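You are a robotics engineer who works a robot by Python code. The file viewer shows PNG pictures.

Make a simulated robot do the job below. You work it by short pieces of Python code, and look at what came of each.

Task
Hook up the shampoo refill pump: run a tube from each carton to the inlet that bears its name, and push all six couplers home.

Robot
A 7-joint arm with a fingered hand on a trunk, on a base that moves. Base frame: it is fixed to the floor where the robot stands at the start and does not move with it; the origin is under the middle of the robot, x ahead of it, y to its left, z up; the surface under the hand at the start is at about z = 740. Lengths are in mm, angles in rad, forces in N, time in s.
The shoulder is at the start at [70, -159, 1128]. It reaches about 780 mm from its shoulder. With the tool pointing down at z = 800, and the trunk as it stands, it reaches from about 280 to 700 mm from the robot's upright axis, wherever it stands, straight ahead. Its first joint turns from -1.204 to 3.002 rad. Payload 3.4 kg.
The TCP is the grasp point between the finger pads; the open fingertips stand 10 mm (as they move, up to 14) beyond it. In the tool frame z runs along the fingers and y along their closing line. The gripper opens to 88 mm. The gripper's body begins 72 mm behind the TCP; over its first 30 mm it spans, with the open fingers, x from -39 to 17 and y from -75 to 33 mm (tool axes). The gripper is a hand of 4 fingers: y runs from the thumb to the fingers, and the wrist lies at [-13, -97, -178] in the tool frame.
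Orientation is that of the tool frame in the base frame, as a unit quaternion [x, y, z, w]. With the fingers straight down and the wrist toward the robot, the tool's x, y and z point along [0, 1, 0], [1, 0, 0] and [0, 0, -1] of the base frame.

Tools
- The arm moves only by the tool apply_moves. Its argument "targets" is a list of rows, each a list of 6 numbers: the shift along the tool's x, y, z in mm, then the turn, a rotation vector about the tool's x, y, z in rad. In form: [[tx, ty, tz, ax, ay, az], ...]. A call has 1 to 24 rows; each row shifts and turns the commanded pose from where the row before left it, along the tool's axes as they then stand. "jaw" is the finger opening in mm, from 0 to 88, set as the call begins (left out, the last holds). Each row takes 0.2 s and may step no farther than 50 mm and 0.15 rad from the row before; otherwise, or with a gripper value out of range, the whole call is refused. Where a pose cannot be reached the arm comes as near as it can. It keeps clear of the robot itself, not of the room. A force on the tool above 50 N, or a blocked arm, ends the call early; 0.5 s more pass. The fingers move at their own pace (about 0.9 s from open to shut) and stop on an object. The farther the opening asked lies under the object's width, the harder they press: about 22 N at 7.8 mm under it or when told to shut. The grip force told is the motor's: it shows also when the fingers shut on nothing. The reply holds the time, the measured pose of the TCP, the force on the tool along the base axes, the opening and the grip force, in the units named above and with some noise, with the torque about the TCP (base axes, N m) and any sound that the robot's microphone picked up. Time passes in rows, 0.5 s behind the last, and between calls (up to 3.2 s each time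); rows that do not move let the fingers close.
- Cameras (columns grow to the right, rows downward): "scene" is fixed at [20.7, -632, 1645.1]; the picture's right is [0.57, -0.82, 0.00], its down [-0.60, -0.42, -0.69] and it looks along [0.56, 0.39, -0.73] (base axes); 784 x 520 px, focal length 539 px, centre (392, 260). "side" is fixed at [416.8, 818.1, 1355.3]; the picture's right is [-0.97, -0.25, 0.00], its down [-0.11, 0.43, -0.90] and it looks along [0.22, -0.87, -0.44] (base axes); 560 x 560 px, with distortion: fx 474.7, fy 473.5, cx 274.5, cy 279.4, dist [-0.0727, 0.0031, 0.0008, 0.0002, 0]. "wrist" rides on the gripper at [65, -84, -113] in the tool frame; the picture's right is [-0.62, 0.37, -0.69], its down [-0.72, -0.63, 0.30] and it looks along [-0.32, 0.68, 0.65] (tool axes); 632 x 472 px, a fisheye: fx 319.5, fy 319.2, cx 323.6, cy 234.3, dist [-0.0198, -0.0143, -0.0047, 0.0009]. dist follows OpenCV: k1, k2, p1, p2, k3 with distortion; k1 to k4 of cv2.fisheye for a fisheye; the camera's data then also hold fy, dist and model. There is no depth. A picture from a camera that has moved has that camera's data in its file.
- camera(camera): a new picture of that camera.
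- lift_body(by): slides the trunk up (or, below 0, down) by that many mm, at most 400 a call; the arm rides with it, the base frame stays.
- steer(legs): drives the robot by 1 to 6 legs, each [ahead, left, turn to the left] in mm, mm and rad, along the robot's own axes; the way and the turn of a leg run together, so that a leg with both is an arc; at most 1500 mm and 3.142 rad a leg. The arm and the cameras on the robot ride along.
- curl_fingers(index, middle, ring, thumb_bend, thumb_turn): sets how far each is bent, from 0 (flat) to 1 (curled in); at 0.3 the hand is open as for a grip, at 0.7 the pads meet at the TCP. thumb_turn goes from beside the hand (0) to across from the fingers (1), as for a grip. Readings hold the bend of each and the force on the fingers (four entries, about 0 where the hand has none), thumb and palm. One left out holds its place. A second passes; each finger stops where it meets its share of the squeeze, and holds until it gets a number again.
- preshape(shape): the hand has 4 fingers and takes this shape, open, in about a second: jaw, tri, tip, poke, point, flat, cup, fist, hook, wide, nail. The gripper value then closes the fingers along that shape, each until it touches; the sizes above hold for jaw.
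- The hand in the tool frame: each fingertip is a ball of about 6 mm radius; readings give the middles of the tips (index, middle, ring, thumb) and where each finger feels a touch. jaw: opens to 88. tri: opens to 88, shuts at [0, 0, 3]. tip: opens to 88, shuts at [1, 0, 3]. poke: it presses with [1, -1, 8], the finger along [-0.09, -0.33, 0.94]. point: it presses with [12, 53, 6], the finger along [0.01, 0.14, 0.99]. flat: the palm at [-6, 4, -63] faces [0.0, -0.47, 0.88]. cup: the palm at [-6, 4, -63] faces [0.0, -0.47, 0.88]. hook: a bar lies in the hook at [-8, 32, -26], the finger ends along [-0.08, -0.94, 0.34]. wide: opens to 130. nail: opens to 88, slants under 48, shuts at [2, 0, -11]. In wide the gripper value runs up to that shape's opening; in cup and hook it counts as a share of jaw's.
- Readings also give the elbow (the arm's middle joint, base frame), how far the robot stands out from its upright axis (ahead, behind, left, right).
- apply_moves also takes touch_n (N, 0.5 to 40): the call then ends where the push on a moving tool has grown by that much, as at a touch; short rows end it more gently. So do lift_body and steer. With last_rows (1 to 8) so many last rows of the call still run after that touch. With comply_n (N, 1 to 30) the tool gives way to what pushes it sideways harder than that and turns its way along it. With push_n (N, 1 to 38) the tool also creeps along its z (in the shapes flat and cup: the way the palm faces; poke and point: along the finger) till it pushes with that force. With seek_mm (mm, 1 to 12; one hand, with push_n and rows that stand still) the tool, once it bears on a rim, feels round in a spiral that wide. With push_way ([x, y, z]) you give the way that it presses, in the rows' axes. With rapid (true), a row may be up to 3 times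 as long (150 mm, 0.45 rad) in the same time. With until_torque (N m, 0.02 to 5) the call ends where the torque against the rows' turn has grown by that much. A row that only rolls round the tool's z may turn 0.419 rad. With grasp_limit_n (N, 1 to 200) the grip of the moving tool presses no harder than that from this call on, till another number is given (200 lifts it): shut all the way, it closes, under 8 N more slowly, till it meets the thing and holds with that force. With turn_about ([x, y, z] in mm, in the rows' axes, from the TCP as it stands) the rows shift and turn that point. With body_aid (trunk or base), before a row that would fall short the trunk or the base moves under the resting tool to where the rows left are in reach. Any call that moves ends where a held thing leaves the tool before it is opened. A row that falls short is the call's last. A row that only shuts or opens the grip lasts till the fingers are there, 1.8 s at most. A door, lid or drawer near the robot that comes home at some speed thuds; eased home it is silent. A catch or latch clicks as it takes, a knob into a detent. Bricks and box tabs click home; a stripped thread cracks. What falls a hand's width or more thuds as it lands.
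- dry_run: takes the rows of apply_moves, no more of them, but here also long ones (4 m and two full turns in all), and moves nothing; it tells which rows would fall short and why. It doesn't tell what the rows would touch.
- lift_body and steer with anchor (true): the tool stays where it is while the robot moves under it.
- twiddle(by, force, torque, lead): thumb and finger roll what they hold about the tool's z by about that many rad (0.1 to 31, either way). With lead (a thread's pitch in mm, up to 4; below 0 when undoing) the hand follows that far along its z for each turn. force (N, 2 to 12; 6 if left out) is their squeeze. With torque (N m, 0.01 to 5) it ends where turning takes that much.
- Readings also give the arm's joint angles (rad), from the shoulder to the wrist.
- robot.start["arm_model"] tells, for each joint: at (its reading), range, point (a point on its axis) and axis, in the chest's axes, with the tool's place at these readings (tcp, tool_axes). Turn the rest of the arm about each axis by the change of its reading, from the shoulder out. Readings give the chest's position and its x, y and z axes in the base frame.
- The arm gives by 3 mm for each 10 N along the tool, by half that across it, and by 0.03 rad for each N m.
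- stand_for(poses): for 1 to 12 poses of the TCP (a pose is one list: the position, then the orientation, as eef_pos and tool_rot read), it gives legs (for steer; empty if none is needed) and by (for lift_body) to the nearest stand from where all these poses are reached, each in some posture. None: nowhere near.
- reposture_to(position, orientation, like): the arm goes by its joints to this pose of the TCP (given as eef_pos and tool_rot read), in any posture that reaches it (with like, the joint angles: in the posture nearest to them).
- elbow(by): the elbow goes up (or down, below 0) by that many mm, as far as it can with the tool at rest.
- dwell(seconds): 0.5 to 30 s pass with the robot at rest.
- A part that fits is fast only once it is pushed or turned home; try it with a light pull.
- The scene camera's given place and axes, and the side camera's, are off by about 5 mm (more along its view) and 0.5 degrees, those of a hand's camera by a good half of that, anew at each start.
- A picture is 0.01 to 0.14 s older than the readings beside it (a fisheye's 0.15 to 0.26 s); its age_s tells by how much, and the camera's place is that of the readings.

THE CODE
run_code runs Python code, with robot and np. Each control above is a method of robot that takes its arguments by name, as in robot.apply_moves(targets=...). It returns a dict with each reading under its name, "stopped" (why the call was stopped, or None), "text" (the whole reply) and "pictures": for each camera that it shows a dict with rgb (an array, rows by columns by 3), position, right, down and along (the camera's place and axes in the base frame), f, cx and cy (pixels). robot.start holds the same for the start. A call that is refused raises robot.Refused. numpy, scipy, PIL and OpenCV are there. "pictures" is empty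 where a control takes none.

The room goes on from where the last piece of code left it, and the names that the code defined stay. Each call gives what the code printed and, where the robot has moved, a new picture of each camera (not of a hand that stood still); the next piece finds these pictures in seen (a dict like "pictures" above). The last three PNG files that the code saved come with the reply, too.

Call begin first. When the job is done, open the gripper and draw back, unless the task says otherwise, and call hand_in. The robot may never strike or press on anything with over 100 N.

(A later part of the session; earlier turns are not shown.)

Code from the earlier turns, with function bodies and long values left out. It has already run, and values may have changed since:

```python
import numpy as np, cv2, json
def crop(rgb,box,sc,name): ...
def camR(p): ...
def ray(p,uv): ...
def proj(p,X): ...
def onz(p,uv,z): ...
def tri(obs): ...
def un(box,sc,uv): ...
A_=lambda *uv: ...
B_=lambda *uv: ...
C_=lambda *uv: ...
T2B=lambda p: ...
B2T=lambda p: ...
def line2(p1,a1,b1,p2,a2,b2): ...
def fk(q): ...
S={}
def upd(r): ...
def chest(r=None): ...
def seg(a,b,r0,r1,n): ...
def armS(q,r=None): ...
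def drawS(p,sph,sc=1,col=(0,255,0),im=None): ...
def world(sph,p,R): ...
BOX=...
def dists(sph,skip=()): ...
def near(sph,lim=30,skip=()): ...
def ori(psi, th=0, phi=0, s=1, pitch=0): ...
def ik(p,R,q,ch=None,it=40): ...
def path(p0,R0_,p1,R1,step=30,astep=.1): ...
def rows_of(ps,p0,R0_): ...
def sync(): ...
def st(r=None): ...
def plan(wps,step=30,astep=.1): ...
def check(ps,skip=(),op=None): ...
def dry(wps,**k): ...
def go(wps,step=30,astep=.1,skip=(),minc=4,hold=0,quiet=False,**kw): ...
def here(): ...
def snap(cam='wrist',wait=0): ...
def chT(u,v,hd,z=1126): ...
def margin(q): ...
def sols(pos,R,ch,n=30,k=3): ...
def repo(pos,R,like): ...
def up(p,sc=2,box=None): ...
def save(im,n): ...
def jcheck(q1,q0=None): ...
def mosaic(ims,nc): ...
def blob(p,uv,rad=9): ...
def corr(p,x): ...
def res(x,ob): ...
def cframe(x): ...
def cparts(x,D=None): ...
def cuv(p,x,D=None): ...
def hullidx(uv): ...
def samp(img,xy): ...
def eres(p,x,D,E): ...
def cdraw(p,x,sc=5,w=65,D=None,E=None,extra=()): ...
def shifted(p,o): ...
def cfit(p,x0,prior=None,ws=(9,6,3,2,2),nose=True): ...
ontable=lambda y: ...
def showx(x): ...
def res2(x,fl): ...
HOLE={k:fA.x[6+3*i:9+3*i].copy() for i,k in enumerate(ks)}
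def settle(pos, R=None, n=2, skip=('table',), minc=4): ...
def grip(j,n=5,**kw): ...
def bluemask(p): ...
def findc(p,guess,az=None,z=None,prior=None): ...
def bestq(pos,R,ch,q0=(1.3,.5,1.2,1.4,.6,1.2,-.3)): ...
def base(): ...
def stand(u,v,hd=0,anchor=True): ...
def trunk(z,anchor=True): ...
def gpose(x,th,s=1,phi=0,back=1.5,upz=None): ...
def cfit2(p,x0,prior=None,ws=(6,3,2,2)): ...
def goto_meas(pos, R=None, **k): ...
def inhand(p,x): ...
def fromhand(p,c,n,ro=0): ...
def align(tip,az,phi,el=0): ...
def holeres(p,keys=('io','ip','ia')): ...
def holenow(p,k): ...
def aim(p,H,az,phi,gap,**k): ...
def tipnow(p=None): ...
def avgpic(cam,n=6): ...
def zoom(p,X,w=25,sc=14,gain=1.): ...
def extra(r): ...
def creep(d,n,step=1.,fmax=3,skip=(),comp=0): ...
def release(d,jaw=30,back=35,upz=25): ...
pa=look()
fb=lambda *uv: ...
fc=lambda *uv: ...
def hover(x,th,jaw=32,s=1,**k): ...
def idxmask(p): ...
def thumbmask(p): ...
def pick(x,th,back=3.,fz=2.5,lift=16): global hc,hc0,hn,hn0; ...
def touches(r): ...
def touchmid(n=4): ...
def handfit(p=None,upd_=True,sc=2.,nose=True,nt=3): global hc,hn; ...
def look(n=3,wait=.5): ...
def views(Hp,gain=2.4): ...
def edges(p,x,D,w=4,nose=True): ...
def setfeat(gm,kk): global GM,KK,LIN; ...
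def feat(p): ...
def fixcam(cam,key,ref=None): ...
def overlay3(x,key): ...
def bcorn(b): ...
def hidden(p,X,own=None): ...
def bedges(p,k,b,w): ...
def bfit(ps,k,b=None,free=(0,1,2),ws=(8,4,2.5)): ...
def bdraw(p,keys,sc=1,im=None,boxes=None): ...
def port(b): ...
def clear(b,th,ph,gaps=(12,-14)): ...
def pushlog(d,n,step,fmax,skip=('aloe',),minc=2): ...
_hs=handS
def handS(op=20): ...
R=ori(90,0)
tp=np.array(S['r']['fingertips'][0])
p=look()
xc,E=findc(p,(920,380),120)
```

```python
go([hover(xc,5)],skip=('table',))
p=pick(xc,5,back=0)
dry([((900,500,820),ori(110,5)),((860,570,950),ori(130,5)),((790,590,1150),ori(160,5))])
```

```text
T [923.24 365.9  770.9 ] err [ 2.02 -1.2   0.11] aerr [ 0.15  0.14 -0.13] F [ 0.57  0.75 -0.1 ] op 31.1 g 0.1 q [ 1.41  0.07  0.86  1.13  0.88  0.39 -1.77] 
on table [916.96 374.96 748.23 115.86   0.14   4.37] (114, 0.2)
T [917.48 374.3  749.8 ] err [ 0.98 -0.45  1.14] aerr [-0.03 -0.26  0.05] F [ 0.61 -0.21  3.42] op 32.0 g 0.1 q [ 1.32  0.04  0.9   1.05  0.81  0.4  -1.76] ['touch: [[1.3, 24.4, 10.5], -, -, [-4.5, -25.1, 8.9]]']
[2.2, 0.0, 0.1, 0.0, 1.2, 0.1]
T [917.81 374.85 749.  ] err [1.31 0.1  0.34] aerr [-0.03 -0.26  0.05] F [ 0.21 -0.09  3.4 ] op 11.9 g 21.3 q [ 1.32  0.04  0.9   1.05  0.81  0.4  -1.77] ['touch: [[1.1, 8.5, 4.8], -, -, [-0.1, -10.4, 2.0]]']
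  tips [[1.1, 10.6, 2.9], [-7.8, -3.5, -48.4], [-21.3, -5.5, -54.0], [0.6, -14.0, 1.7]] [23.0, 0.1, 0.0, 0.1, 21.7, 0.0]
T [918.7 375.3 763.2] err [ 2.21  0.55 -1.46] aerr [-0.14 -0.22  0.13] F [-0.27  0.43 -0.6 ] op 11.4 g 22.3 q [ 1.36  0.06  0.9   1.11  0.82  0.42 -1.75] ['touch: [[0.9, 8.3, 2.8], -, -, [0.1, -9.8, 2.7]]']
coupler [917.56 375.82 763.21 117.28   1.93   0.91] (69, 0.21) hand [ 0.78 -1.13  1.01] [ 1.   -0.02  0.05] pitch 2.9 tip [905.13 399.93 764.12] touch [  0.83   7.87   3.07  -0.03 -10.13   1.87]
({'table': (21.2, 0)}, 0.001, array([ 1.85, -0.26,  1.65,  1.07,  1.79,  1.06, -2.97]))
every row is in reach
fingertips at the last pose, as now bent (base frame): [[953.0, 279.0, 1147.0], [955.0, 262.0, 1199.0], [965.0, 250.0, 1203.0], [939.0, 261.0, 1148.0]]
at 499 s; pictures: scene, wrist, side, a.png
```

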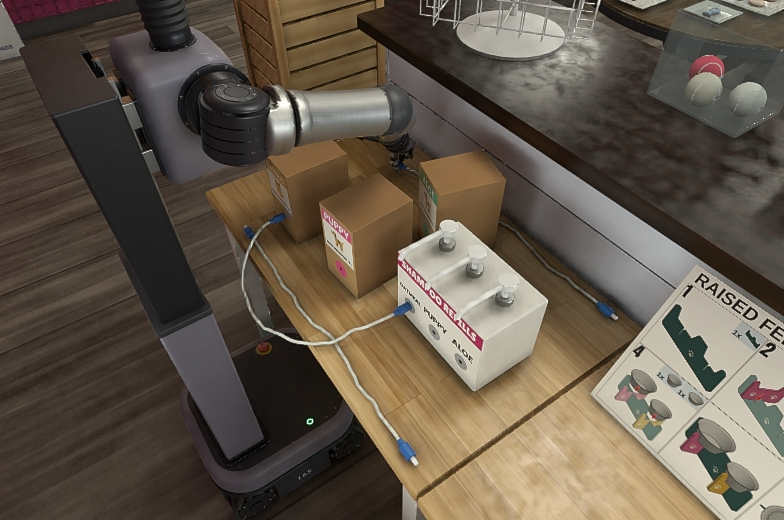

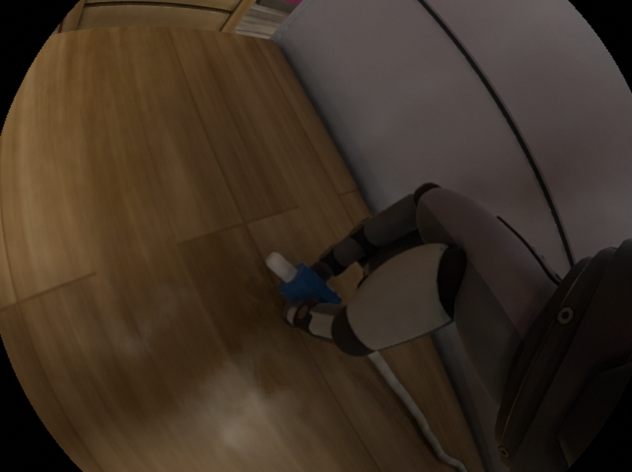

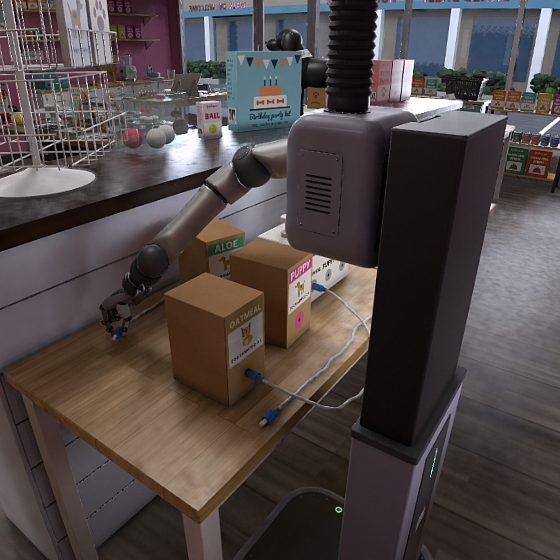

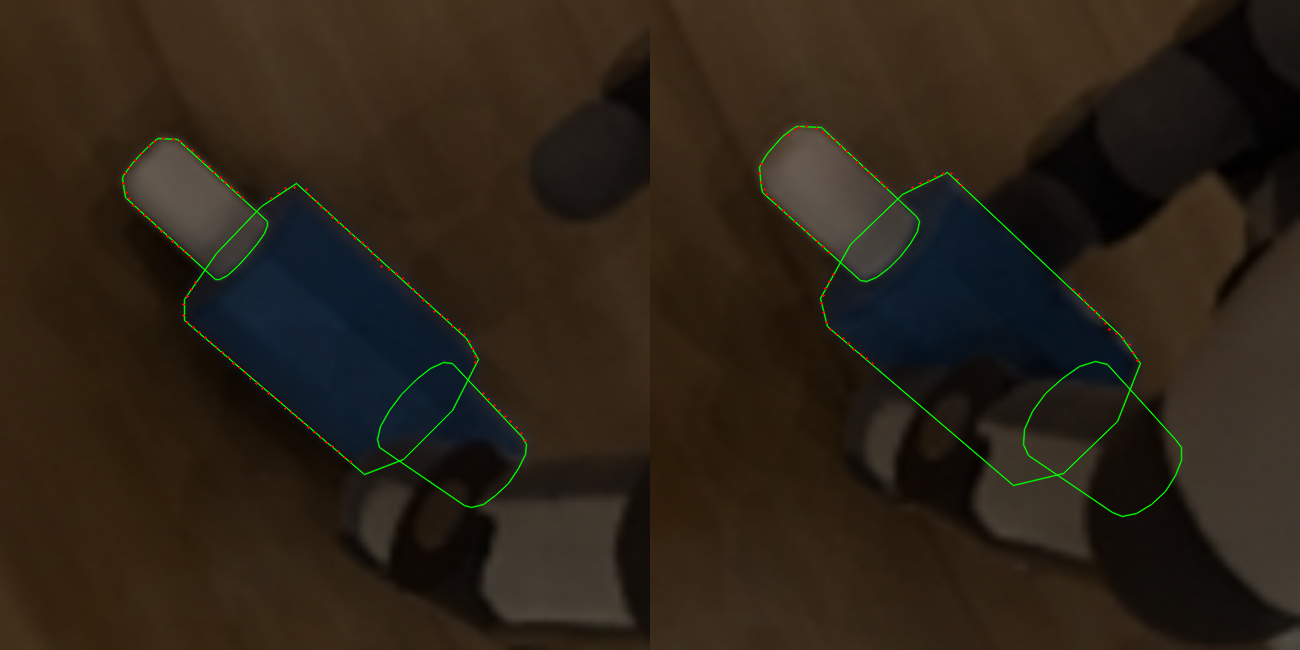

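```python
go([((900,490,840),ori(108,15)),((870,570,960),ori(112,30))],step=20,astep=.08,touch_n=6)
print(near(armS(S['r']['joint angles']),80))
a1=avgpic('scene',1);a2=avgpic('side',1)
dry([((850,620,1100),ori(115,45)),((830,640,1220),ori(115,55))])
```

```text
T [872.36 568.   958.9 ] err [ 2.36 -2.   -1.1 ] aerr [-0.01 -0.19 -0.24] F [0.09 0.89 0.  ] op 11.3 g 21.8 q [ 1.57 -0.13  1.24  1.19  1.21  0.55 -1.71] ['touch: [[0.7, 7.2, 3.7], -, -, [0.2, -10.3, 2.3]]']
{}
({}, 0.001, array([ 1.79, -0.17,  1.69,  1.13,  1.65,  0.64, -1.88]))
every row is in reach
fingertips at the last pose, as now bent (base frame): [[1013.0, 307.0, 1219.0], [1004.0, 258.0, 1243.0], [1003.0, 245.0, 1234.0], [990.0, 304.0, 1219.0]]
at 511 s; pictures: scene, wrist, side
```

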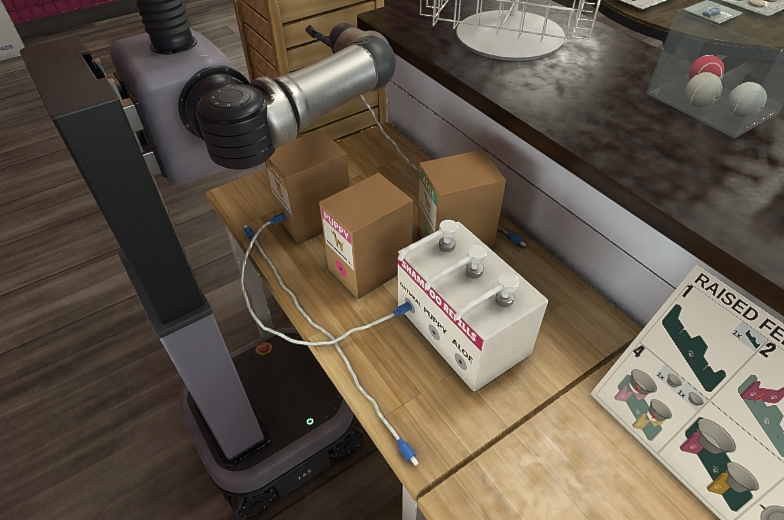

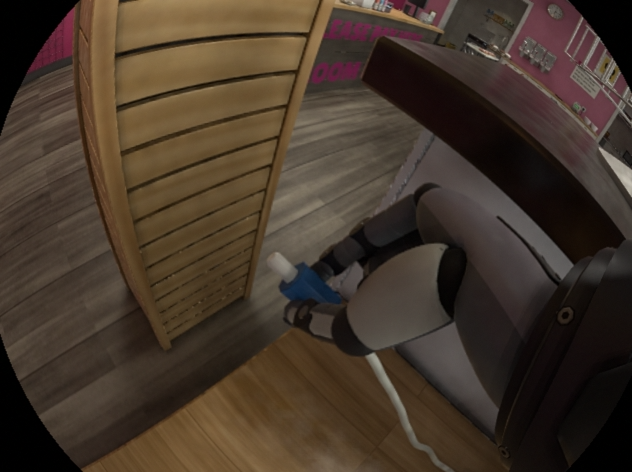

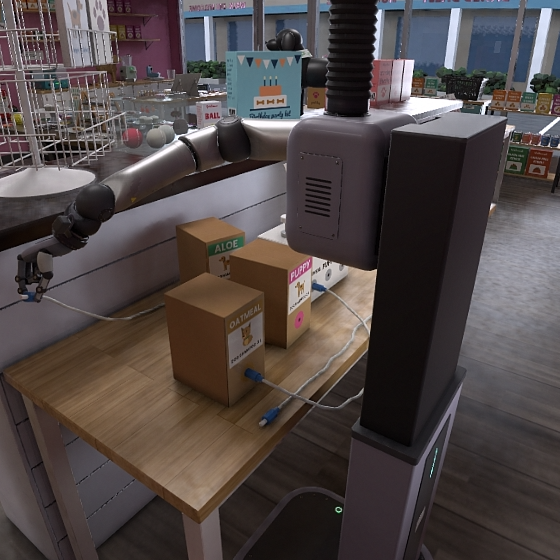

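```python
print('rack centre',B2T(onz(seen['scene'],(511,34),1068)))
go([((840,620,1100),ori(115,45)),((810,640,1200),ori(115,55))],step=20,astep=.08,touch_n=6)
```

```text
rack centre [1209.65  327.83 1068.  ]
T [ 810.2   638.42 1198.1 ] err [ 0.2  -1.58 -1.9 ] aerr [ 0.02 -0.38  0.18] F [-0.21 -0.29 -0.2 ] op 10.8 g 22.1 q [ 1.78 -0.13  1.63  1.26  1.52  0.58 -1.71] ['touch: [[0.6, 8.2, 3.3], -, -, [1.3, -10.3, 1.6]]']
at 522 s; pictures: scene, wrist, side
```

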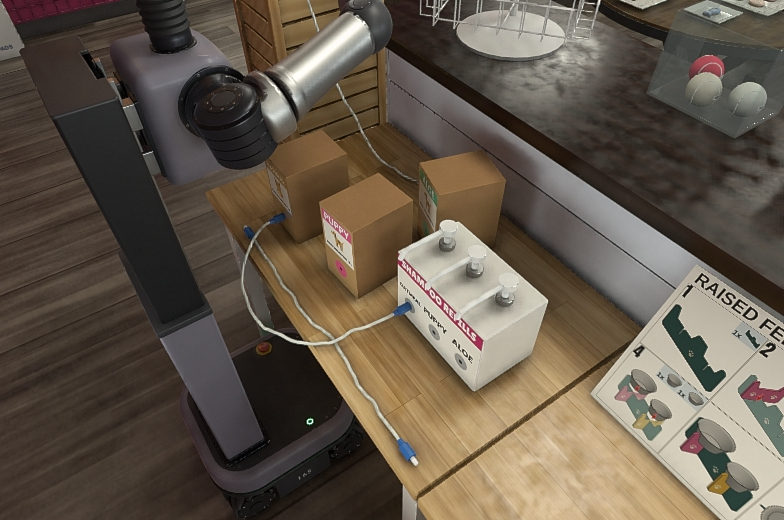

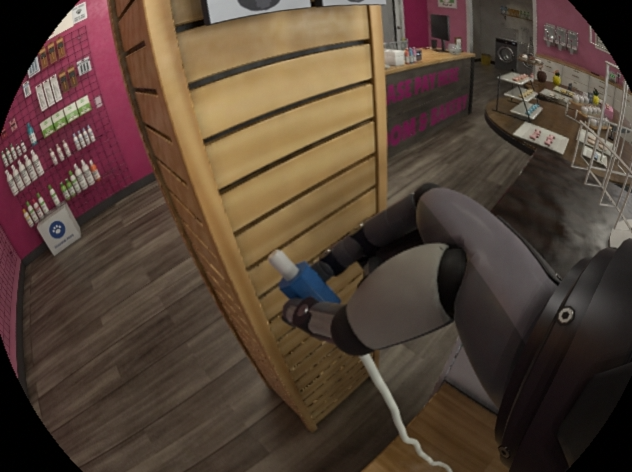

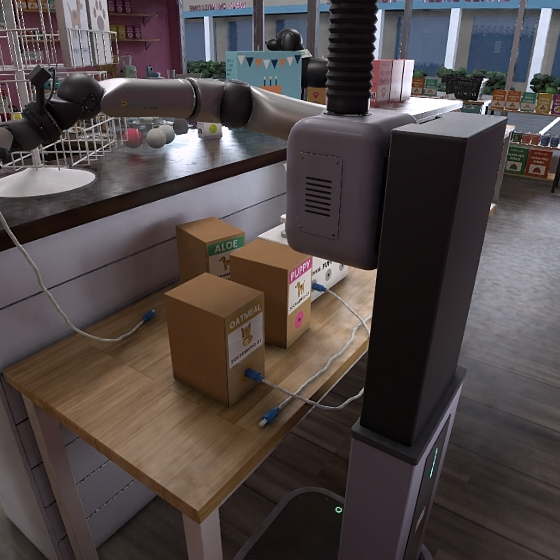

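```python
BOX['rack']=[1210,328,0,265,265,1062,1900]
wp=[((810,500,1300),ori(105,65)),((800,400,1450),ori(95,75)),((780,330,1680),ori(85,85))]
dry(wp)
```

```text
({}, 0.001, array([ 2.49,  0.34,  2.05,  0.94,  1.79,  1.14, -1.42]))
every row is in reach
fingertips at the last pose, as now bent (base frame): [[855.0, 30.0, 1680.0], [821.0, -13.0, 1677.0], [816.0, -18.0, 1662.0], [834.0, 39.0, 1680.0]]
at 522 s; pictures: scene, wrist, side
```

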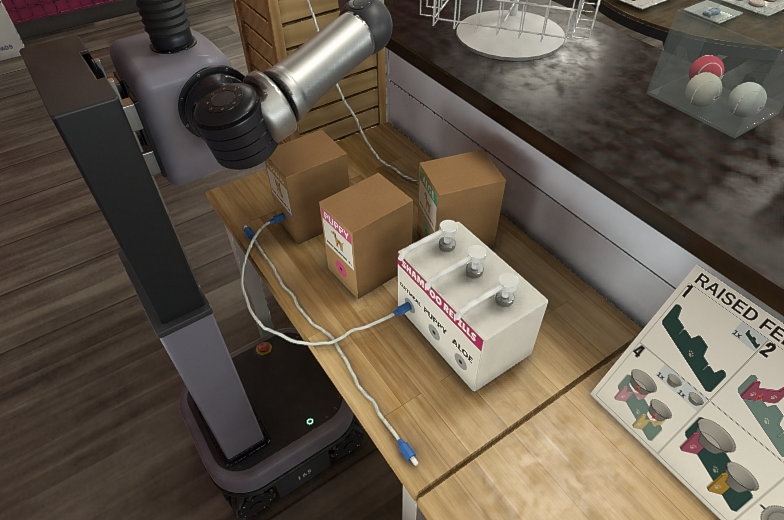

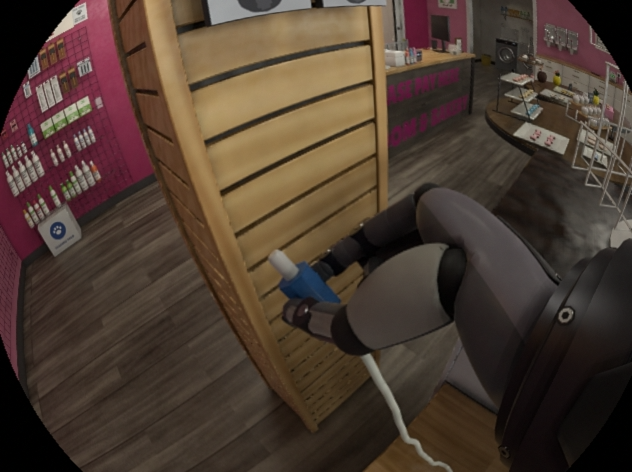

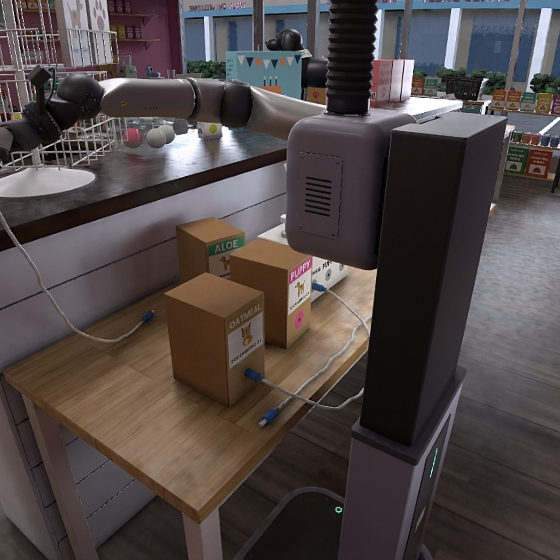

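```python
go([((820,480,1300),ori(105,65)),((830,380,1400),ori(95,75))],step=16,astep=.06)
go([((820,360,1470),ori(90,80))],step=8,astep=.06)
go([((785,330,1680),ori(80,85))],step=16,astep=.06)
upd(robot.dwell(seconds=3));st()
```

```text
T [ 829.84  378.88 1399.6 ] err [-0.16 -1.12 -0.4 ] aerr [ 0.22 -0.01 -0.02] F [ 0.49 -0.45  0.  ] op 10.8 g 22.2 q [ 2.    0.71  1.84  1.84  1.61  0.68 -1.3 ] ['touch: [[1.2, 8.2, 3.1], -, -, [1.3, -10.1, 1.5]]']
T [ 817.7   358.75 1469.6 ] err [-2.3  -1.25 -0.4 ] aerr [ 0.21 -0.06 -0.12] F [ 0.05 -0.41 -0.3 ] op 10.8 g 21.9 q [ 2.13  0.72  1.87  1.79  1.61  0.74 -1.16] ['touch: [[1.2, 7.5, 3.3], -, -, [1.0, -9.8, 2.3]]']
T [ 782.99  329.31 1678.  ] err [-2.01 -0.69 -2.  ] aerr [ 0.32 -0.21 -0.01] F [ 0.1  -0.82 -1.4 ] op 10.8 g 21.9 q [ 2.53  0.39  1.95  1.04  1.76  1.1  -1.3 ] ['touch: [[0.9, 7.7, 3.5], -, -, [-0.1, -9.6, 1.7]]']
T [ 783.05  329.44 1677.9 ] err [-1.95 -0.56 -2.1 ] aerr [ 0.27 -0.27  0.07] F [ 0.06  0.   -0.3 ] op 10.8 g 21.9 q [ 2.53  0.39  1.95  1.04  1.76  1.1  -1.3 ] ['touch: [[1.0, 8.7, 3.0], -, -, [0.2, -10.9, 2.0]]']
at 537 s; pictures: scene, wrist, side
```

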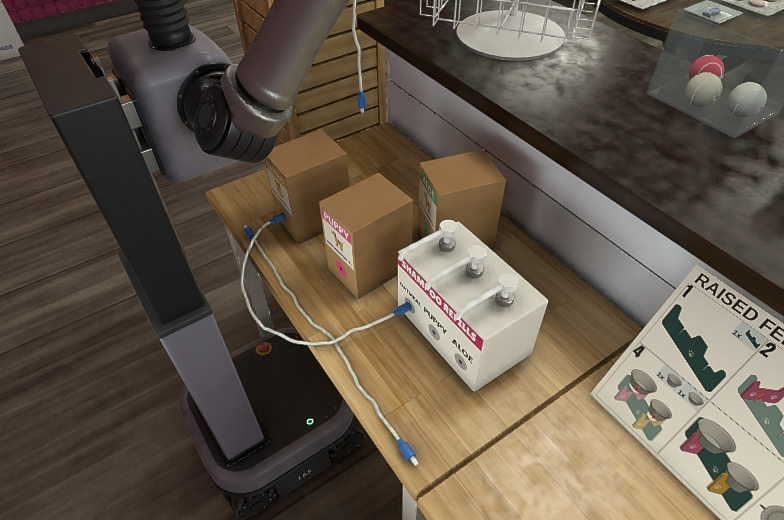

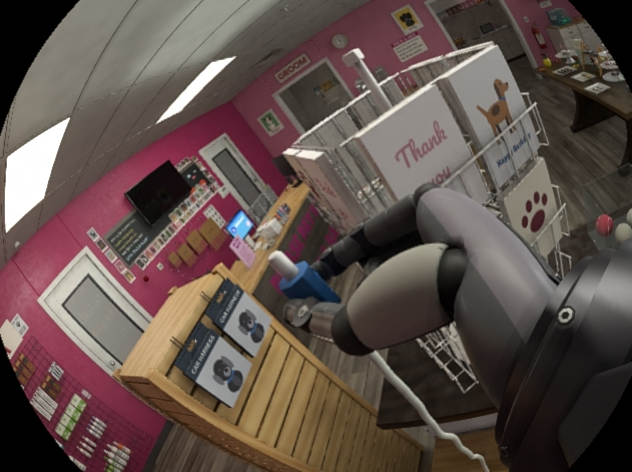

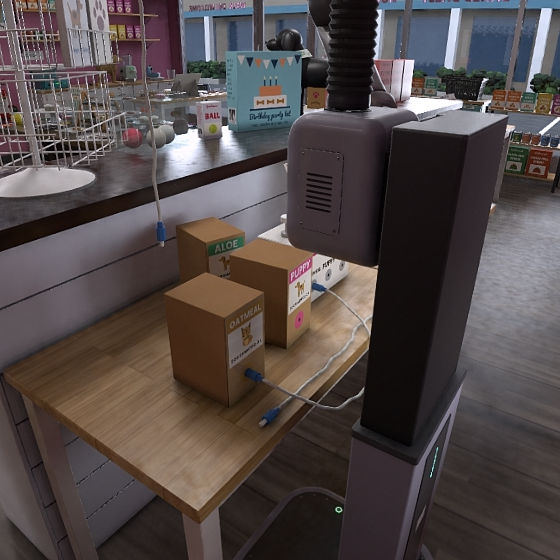

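```python
X,e=tri([(seen['scene'],(362,101)),(seen['side'],(161,231))]);print('tail',B2T(X),e)
r=upd(robot.steer(legs=[[-120,0,0]]));sync()
r=upd(robot.steer(legs=[[-120,0,0]]));sync();st();print(base())
wp=[((550,80,1660),ori(60,85)),((545,-150,1600),ori(55,85)),((545,-150,1430),ori(60,85))]
dry(wp)
```

```text
tail [ 782.54  327.46 1029.61] [1.95 1.95]
T [ 541.55  329.05 1678.  ] err [0. 0. 0.] aerr [0. 0. 0.] F [ 0.57 -0.1  -0.5 ] op 10.8 g 22.1 q [ 2.53  0.39  1.95  1.04  1.76  1.1  -1.3 ] ['touch: [[1.3, 8.1, 2.9], -, -, [1.0, -10.7, 2.2]]']
[134.07 274.18   0.06]
({}, 0.001, array([ 2.2 ,  1.67,  1.85,  1.46,  2.15,  1.13, -2.1 ]))
every row is in reach
fingertips at the last pose, as now bent (base frame): [[467.0, -341.0, 1431.0], [418.0, -365.0, 1428.0], [412.0, -368.0, 1413.0], [452.0, -324.0, 1430.0]]
at 541 s; pictures: scene, wrist, side
```

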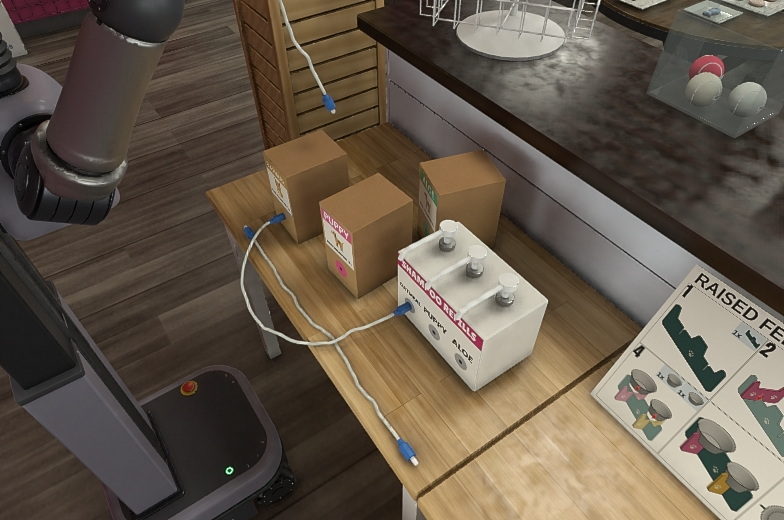

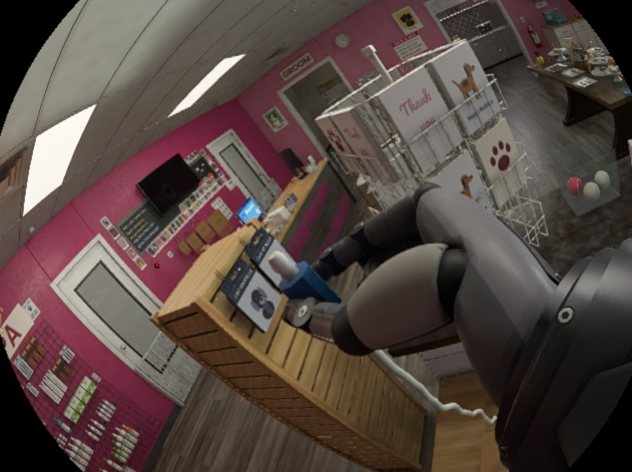

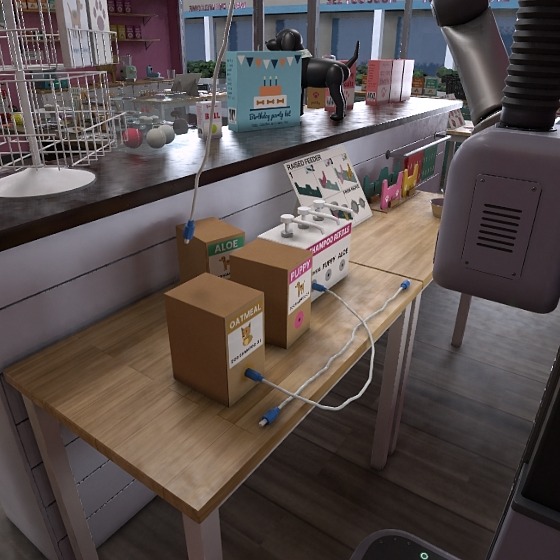

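```python
upd(robot.dwell(seconds=10))
go([((548,250,1678),ori(75,85))],step=8,astep=.04,quiet=True)
go([((550,80,1675),ori(60,85)),((548,-100,1660),ori(55,85))],step=14,astep=.06,quiet=True)
go([((548,-160,1640),ori(55,85))],step=7,astep=.06,quiet=True)
upd(robot.dwell(seconds=6))
go([((548,-160,1440),ori(60,85))],step=16)
upd(robot.dwell(seconds=6))
```

```text
STOP None
T [ 549.04 -111.39 1656.6 ] err [ 1.04 48.61 16.6 ] aerr [-0.27 -0.3  -0.01] F [-0.55 -0.53  0.1 ] op 10.8 g 22.0 q [ 2.76  0.69  1.88  0.24  1.69  1.51 -2.16] ['touch: [[0.5, 8.3, 3.1], -, -, [-0.2, -10.0, 2.6]]', 'out of reach, approached as far as the arm can: row 3 (row 3: the arm is stretched; short by 7.0 mm and 0.0 rad)']
T [ 547.12 -159.29 1439.9 ] err [-0.88  0.71 -0.1 ] aerr [0.06 0.15 0.07] F [-0.59 -1.83 -0.4 ] op 10.8 g 21.9 q [ 2.29  1.62  1.8   1.39  2.13  1.18 -2.1 ] ['touch: [[0.8, 7.9, 2.8], -, -, [-0.1, -10.7, 1.7]]']
at 582 s; pictures: scene, wrist, side
```

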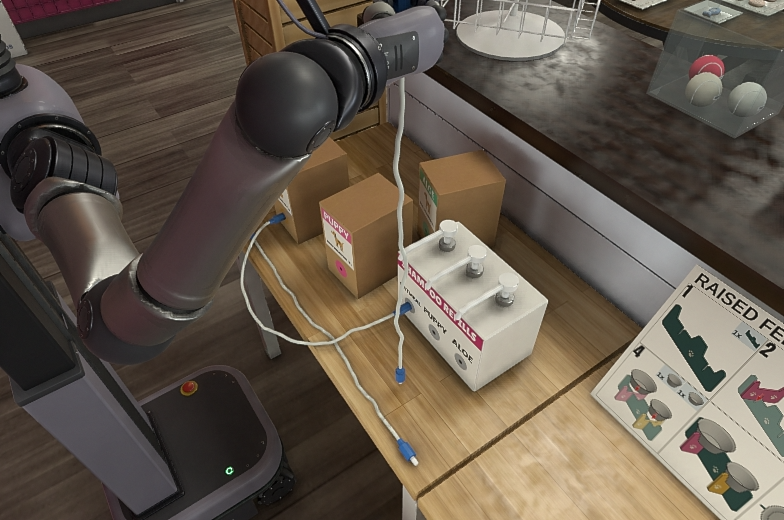

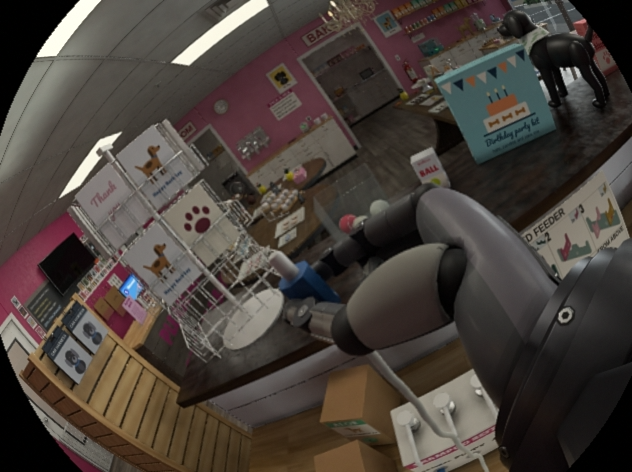

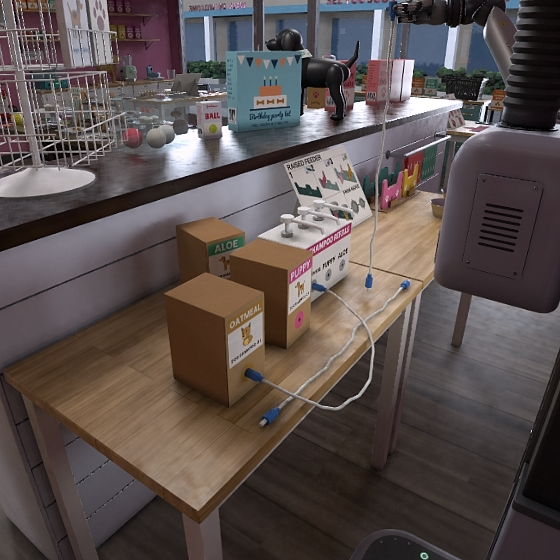

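```python
go([((548,-160,1413),None)],step=6,quiet=True)
go([((552,-70,1398),ori(65,80)),((552,20,1350),ori(70,75)),((552,110,1270),ori(75,65)),((560,200,1180),ori(70,55))],step=16,astep=.06)
```

```text
STOP None
T [ 559.21  180.33 1200.4 ] err [ -0.79 -19.67  20.4 ] aerr [ 2.48 -0.41  1.53] F [ 0.07 -0.19  0.2 ] op 10.8 g 22.1 q [ 2.05  1.52  1.43  2.51  1.21  0.8  -1.21] ['touch: [[1.2, 7.3, 2.8], -, -, [0.5, -9.3, 2.8]]', 'out of reach, approached as far as the arm can: row 4 (row 4: joint 4 at its end (1 is at the shoulder); short by 13.0 mm and 0.017 rad)']
at 590 s; pictures: scene, wrist, side
```

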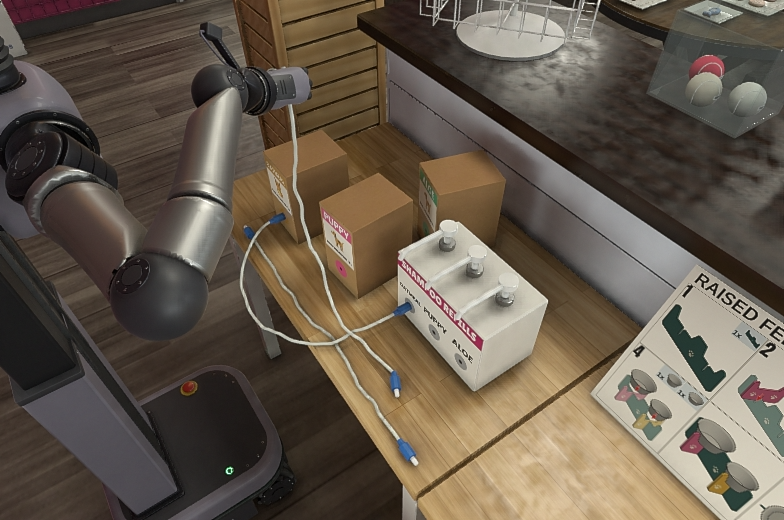

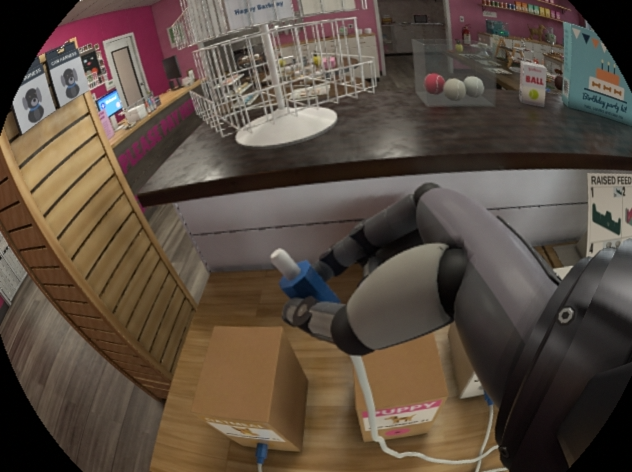

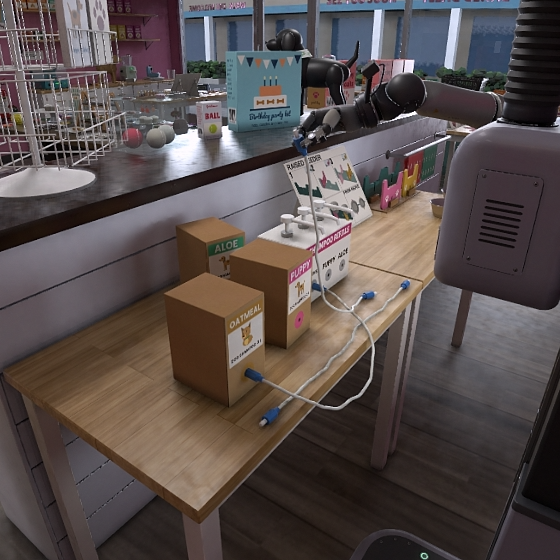

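```python
go([((590,260,1150),ori(60,45)),((660,265,1080),ori(40,38))],step=14,astep=.06)
print(S['r']['elbow'],near(armS(S['r']['joint angles']),80))
```

```text
T [ 659.72  264.94 1080.3 ] err [-0.28 -0.06  0.3 ] aerr [-0.19  0.17  0.13] F [ 0.35 -0.08 -0.2 ] op 10.8 g 22.2 q [ 1.88  0.58  1.27  2.09  0.84  1.48 -0.43] ['touch: [[0.8, 8.8, 3.3], -, -, [1.0, -9.1, 1.8]]']
[409.2, -174.8, 1275.0] {}
at 595 s; pictures: scene, wrist, side
```

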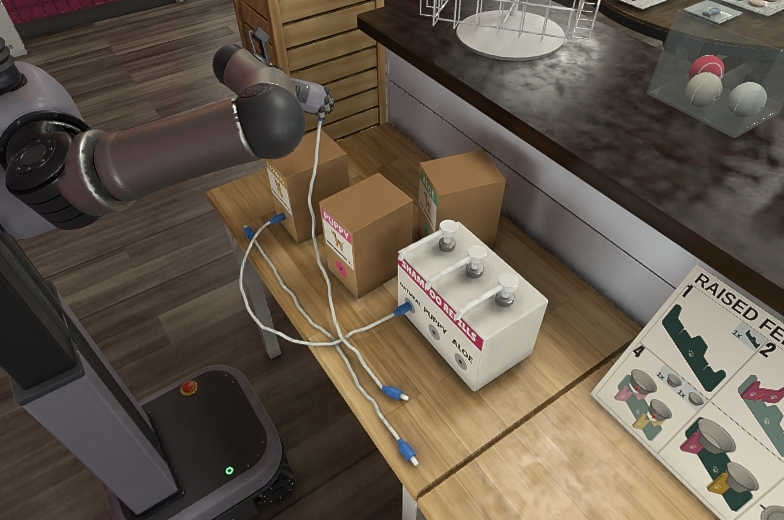

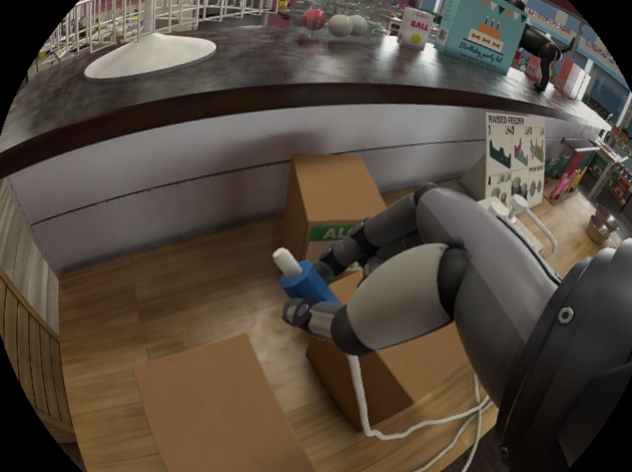

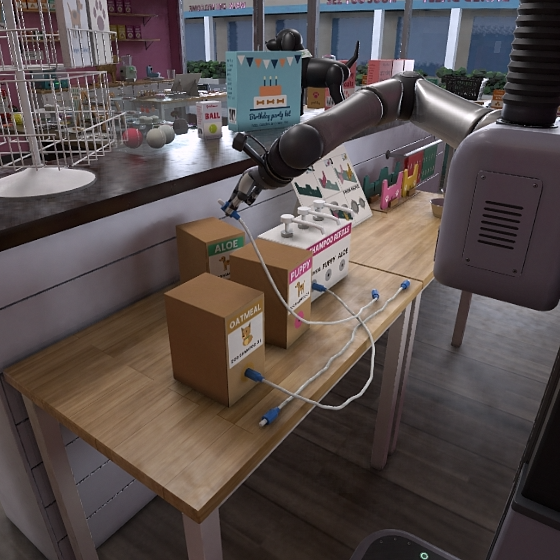

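```python
go([((740,262,1010),ori(20,25))],step=14,astep=.06)
stand(368,272,0)
go([((820,255,920),ori(5,15))],step=14,astep=.06)
print(B2T(S['r']['elbow']),near(armS(S['r']['joint angles']),80))
dry([((870,248,810),ori(-5,5)),((895,245,752),ori(-5,3))])
```

```text
T [ 740.93  260.38 1009.2 ] err [ 0.93 -1.62 -0.8 ] aerr [-0.25  0.22 -0.06] F [ 0.39 -0.17 -0.4 ] op 10.8 g 22.1 q [ 1.7   0.22  1.25  1.41  1.02  1.57 -0.53] ['touch: [[0.6, 7.5, 2.9], -, -, [0.3, -9.0, 2.1]]']
T [ 742.74  261.81 1010.3 ] err [0. 0. 0.] aerr [0. 0. 0.] F [0.21 0.29 0.3 ] op 11.1 g 22.1 q [1.68 0.31 1.31 2.29 1.17 2.02 0.17] ['touch: [[1.2, 8.0, 3.3], -, -, [3.5, -10.3, 2.6]]']
base [370.48 266.32   0.35] 1214.5 [405.0, 248.0, 240.0, 287.0]
T [819.9  254.97 919.  ] err [-0.1  -0.03 -1.  ] aerr [ 0.25 -0.14  0.06] F [ 0.2  -0.24 -0.5 ] op 10.6 g 21.6 q [1.72 0.15 1.03 1.76 1.36 1.68 0.05] ['touch: [[1.3, 7.0, 2.8], -, -, [-0.9, -9.9, 1.9]]']
[ 719.79   95.53 1234.1 ] {}
({'table': (3.0, 0)}, 0.001, array([ 1.16, -0.22,  0.95,  0.48,  1.41,  1.47, -0.56]))
every row is in reach
fingertips at the last pose, as now bent (base frame): [[921.0, -99.0, 748.0], [916.0, -83.0, 800.0], [903.0, -75.0, 804.0], [929.0, -77.0, 749.0]]
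at 607 s; pictures: scene, wrist, side
```

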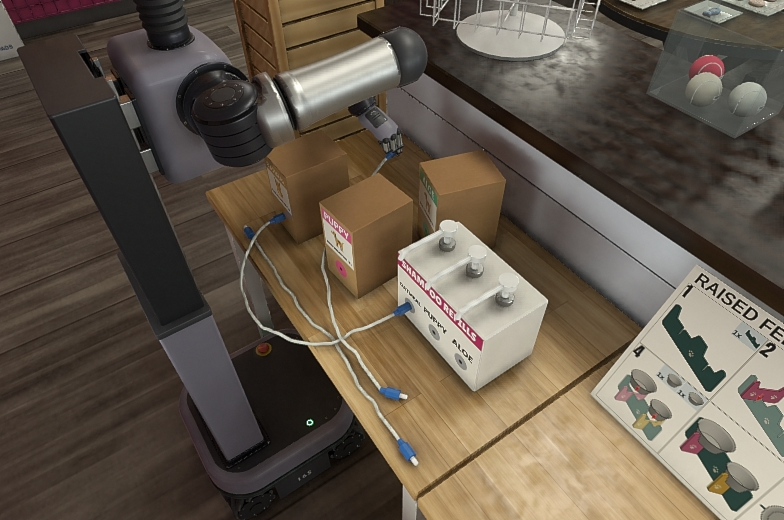

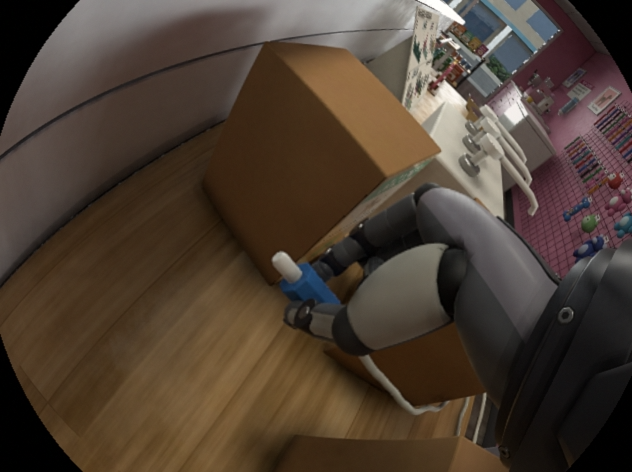

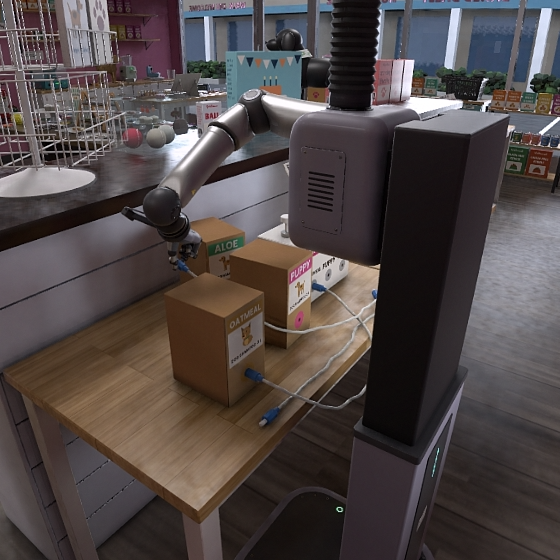

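```python
import inspect
print(here(), base())
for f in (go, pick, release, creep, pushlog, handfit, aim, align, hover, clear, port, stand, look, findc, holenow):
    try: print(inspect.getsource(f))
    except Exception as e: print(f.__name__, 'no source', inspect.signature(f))
print(BOX); print(HOLE)
a=robot.camera(camera='scene'); b=robot.camera(camera='side'); c=robot.camera(camera='wrist')
from PIL import Image
Image.fromarray(a['pictures']['scene']['rgb']).save('a.png')
Image.fromarray(b['pictures']['side']['rgb']).save('b.png')
Image.fromarray(c['pictures']['wrist']['rgb']).save('c.png')
```

```text
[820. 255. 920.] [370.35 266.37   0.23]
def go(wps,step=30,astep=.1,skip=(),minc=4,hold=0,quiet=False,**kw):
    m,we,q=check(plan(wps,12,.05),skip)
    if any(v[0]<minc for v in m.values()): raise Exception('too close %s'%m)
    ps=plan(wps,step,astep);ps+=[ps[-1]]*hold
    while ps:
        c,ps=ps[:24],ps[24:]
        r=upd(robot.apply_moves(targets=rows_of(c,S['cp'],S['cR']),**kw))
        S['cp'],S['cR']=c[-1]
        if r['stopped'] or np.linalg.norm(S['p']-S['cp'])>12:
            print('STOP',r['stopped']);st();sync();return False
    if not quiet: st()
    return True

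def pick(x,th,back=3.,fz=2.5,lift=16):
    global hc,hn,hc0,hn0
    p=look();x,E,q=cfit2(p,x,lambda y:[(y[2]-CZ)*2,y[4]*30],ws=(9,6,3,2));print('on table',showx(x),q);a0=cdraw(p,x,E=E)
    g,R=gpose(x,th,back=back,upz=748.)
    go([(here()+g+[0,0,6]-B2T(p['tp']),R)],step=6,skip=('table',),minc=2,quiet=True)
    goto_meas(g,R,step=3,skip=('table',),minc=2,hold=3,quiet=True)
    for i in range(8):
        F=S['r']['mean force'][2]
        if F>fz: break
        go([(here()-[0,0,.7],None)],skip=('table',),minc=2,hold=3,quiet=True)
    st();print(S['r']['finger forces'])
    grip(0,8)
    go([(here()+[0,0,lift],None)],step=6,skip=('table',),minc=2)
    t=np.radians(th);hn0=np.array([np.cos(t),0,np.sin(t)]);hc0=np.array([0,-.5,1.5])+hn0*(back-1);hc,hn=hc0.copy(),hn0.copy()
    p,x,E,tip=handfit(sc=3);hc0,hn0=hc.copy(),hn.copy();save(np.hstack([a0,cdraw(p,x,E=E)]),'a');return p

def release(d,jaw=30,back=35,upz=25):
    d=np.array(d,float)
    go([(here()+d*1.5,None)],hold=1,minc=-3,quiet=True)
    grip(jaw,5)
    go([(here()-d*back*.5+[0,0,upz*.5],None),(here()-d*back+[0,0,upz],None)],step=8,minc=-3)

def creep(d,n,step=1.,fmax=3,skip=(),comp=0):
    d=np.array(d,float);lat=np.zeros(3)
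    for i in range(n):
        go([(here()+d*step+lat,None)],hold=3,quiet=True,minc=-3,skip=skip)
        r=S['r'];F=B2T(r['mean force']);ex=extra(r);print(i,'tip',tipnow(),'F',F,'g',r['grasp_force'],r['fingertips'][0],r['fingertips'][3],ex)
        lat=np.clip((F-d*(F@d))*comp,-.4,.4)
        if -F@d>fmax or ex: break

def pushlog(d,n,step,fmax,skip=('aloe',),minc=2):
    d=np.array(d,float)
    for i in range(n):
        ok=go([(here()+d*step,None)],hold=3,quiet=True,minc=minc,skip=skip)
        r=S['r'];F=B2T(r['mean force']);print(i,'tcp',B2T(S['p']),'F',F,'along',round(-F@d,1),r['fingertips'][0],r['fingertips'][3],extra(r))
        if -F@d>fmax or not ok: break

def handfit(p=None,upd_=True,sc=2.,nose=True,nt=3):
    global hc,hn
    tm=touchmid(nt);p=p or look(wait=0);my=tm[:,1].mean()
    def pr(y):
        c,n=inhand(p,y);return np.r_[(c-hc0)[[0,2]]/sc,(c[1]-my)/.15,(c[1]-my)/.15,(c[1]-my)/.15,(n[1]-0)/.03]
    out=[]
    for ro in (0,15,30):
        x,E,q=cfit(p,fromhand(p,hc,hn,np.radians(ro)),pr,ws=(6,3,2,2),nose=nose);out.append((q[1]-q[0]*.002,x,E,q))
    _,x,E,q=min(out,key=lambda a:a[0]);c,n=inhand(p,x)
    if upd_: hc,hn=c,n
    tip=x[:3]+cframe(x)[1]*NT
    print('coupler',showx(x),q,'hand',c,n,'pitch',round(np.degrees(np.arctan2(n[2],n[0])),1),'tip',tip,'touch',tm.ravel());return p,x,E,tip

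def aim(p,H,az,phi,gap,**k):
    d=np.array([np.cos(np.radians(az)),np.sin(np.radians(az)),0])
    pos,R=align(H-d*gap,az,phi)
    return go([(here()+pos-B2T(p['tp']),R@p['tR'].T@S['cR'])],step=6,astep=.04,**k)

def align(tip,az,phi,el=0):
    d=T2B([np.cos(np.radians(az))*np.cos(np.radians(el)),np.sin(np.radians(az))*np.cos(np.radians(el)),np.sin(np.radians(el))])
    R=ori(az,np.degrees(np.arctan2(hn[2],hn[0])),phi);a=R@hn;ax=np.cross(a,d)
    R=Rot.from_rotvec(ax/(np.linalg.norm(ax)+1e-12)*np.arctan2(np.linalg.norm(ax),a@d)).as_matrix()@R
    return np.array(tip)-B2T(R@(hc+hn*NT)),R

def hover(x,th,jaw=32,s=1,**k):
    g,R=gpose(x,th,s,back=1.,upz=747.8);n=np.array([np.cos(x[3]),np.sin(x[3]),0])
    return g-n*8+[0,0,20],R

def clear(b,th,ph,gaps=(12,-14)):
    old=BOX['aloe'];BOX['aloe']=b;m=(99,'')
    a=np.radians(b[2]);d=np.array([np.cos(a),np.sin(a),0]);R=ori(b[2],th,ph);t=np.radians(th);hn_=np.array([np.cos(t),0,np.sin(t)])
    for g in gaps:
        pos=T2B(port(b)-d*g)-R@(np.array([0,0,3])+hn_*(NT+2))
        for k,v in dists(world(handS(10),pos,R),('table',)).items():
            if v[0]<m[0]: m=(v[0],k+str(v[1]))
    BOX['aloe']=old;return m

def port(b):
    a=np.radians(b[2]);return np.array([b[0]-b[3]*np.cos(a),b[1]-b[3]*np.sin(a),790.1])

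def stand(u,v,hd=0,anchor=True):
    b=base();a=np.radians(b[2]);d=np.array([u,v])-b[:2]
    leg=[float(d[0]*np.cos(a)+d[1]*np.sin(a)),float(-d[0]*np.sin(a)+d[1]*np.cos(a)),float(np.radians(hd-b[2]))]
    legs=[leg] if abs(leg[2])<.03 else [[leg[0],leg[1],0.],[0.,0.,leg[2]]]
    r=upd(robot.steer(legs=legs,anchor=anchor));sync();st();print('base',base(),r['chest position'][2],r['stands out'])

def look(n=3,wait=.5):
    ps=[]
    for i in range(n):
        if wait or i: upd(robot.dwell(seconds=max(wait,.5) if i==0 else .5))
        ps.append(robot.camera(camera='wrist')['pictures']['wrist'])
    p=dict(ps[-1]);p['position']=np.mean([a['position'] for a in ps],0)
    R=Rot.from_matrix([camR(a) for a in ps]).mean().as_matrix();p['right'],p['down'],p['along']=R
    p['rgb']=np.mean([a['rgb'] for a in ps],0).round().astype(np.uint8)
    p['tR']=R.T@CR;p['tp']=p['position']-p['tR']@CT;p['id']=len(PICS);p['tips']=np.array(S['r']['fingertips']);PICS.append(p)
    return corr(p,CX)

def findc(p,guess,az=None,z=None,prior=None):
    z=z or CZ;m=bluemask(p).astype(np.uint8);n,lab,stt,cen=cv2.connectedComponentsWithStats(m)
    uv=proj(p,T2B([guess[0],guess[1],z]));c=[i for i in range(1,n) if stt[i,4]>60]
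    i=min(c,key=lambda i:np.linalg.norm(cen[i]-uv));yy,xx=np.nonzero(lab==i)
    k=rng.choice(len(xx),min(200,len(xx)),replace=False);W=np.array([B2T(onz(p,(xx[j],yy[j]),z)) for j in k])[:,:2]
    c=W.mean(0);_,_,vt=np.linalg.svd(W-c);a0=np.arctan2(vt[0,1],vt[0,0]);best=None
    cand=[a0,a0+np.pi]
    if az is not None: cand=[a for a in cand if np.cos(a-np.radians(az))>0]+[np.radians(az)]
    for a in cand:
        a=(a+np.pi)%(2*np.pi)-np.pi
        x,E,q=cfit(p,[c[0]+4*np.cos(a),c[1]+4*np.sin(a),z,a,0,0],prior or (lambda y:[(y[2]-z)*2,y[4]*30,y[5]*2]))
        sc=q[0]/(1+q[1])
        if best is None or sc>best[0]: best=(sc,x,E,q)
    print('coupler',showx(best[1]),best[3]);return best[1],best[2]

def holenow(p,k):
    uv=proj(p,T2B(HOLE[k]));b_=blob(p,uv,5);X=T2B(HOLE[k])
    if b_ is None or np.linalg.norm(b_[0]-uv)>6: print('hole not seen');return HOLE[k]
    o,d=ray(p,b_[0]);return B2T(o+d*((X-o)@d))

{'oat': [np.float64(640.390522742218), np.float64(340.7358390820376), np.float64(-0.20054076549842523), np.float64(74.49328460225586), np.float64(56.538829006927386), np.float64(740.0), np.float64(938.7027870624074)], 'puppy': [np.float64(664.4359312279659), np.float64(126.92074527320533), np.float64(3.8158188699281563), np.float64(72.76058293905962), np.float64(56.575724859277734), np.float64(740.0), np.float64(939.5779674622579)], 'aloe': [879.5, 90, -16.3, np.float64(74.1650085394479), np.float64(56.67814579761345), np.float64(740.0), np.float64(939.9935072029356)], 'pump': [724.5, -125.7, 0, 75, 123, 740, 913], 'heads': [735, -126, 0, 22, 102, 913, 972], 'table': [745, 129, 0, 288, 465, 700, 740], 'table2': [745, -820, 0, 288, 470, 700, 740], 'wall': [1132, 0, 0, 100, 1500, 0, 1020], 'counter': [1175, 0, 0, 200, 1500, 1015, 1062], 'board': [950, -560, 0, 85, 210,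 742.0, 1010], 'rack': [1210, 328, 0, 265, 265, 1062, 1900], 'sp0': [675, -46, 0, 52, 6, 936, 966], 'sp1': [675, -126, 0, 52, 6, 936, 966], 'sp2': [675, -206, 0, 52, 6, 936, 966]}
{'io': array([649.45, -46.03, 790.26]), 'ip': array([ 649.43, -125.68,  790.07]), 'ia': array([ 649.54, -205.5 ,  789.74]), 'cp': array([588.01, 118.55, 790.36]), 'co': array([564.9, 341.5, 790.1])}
at 607 s; pictures: a.png, b.png, c.png
```

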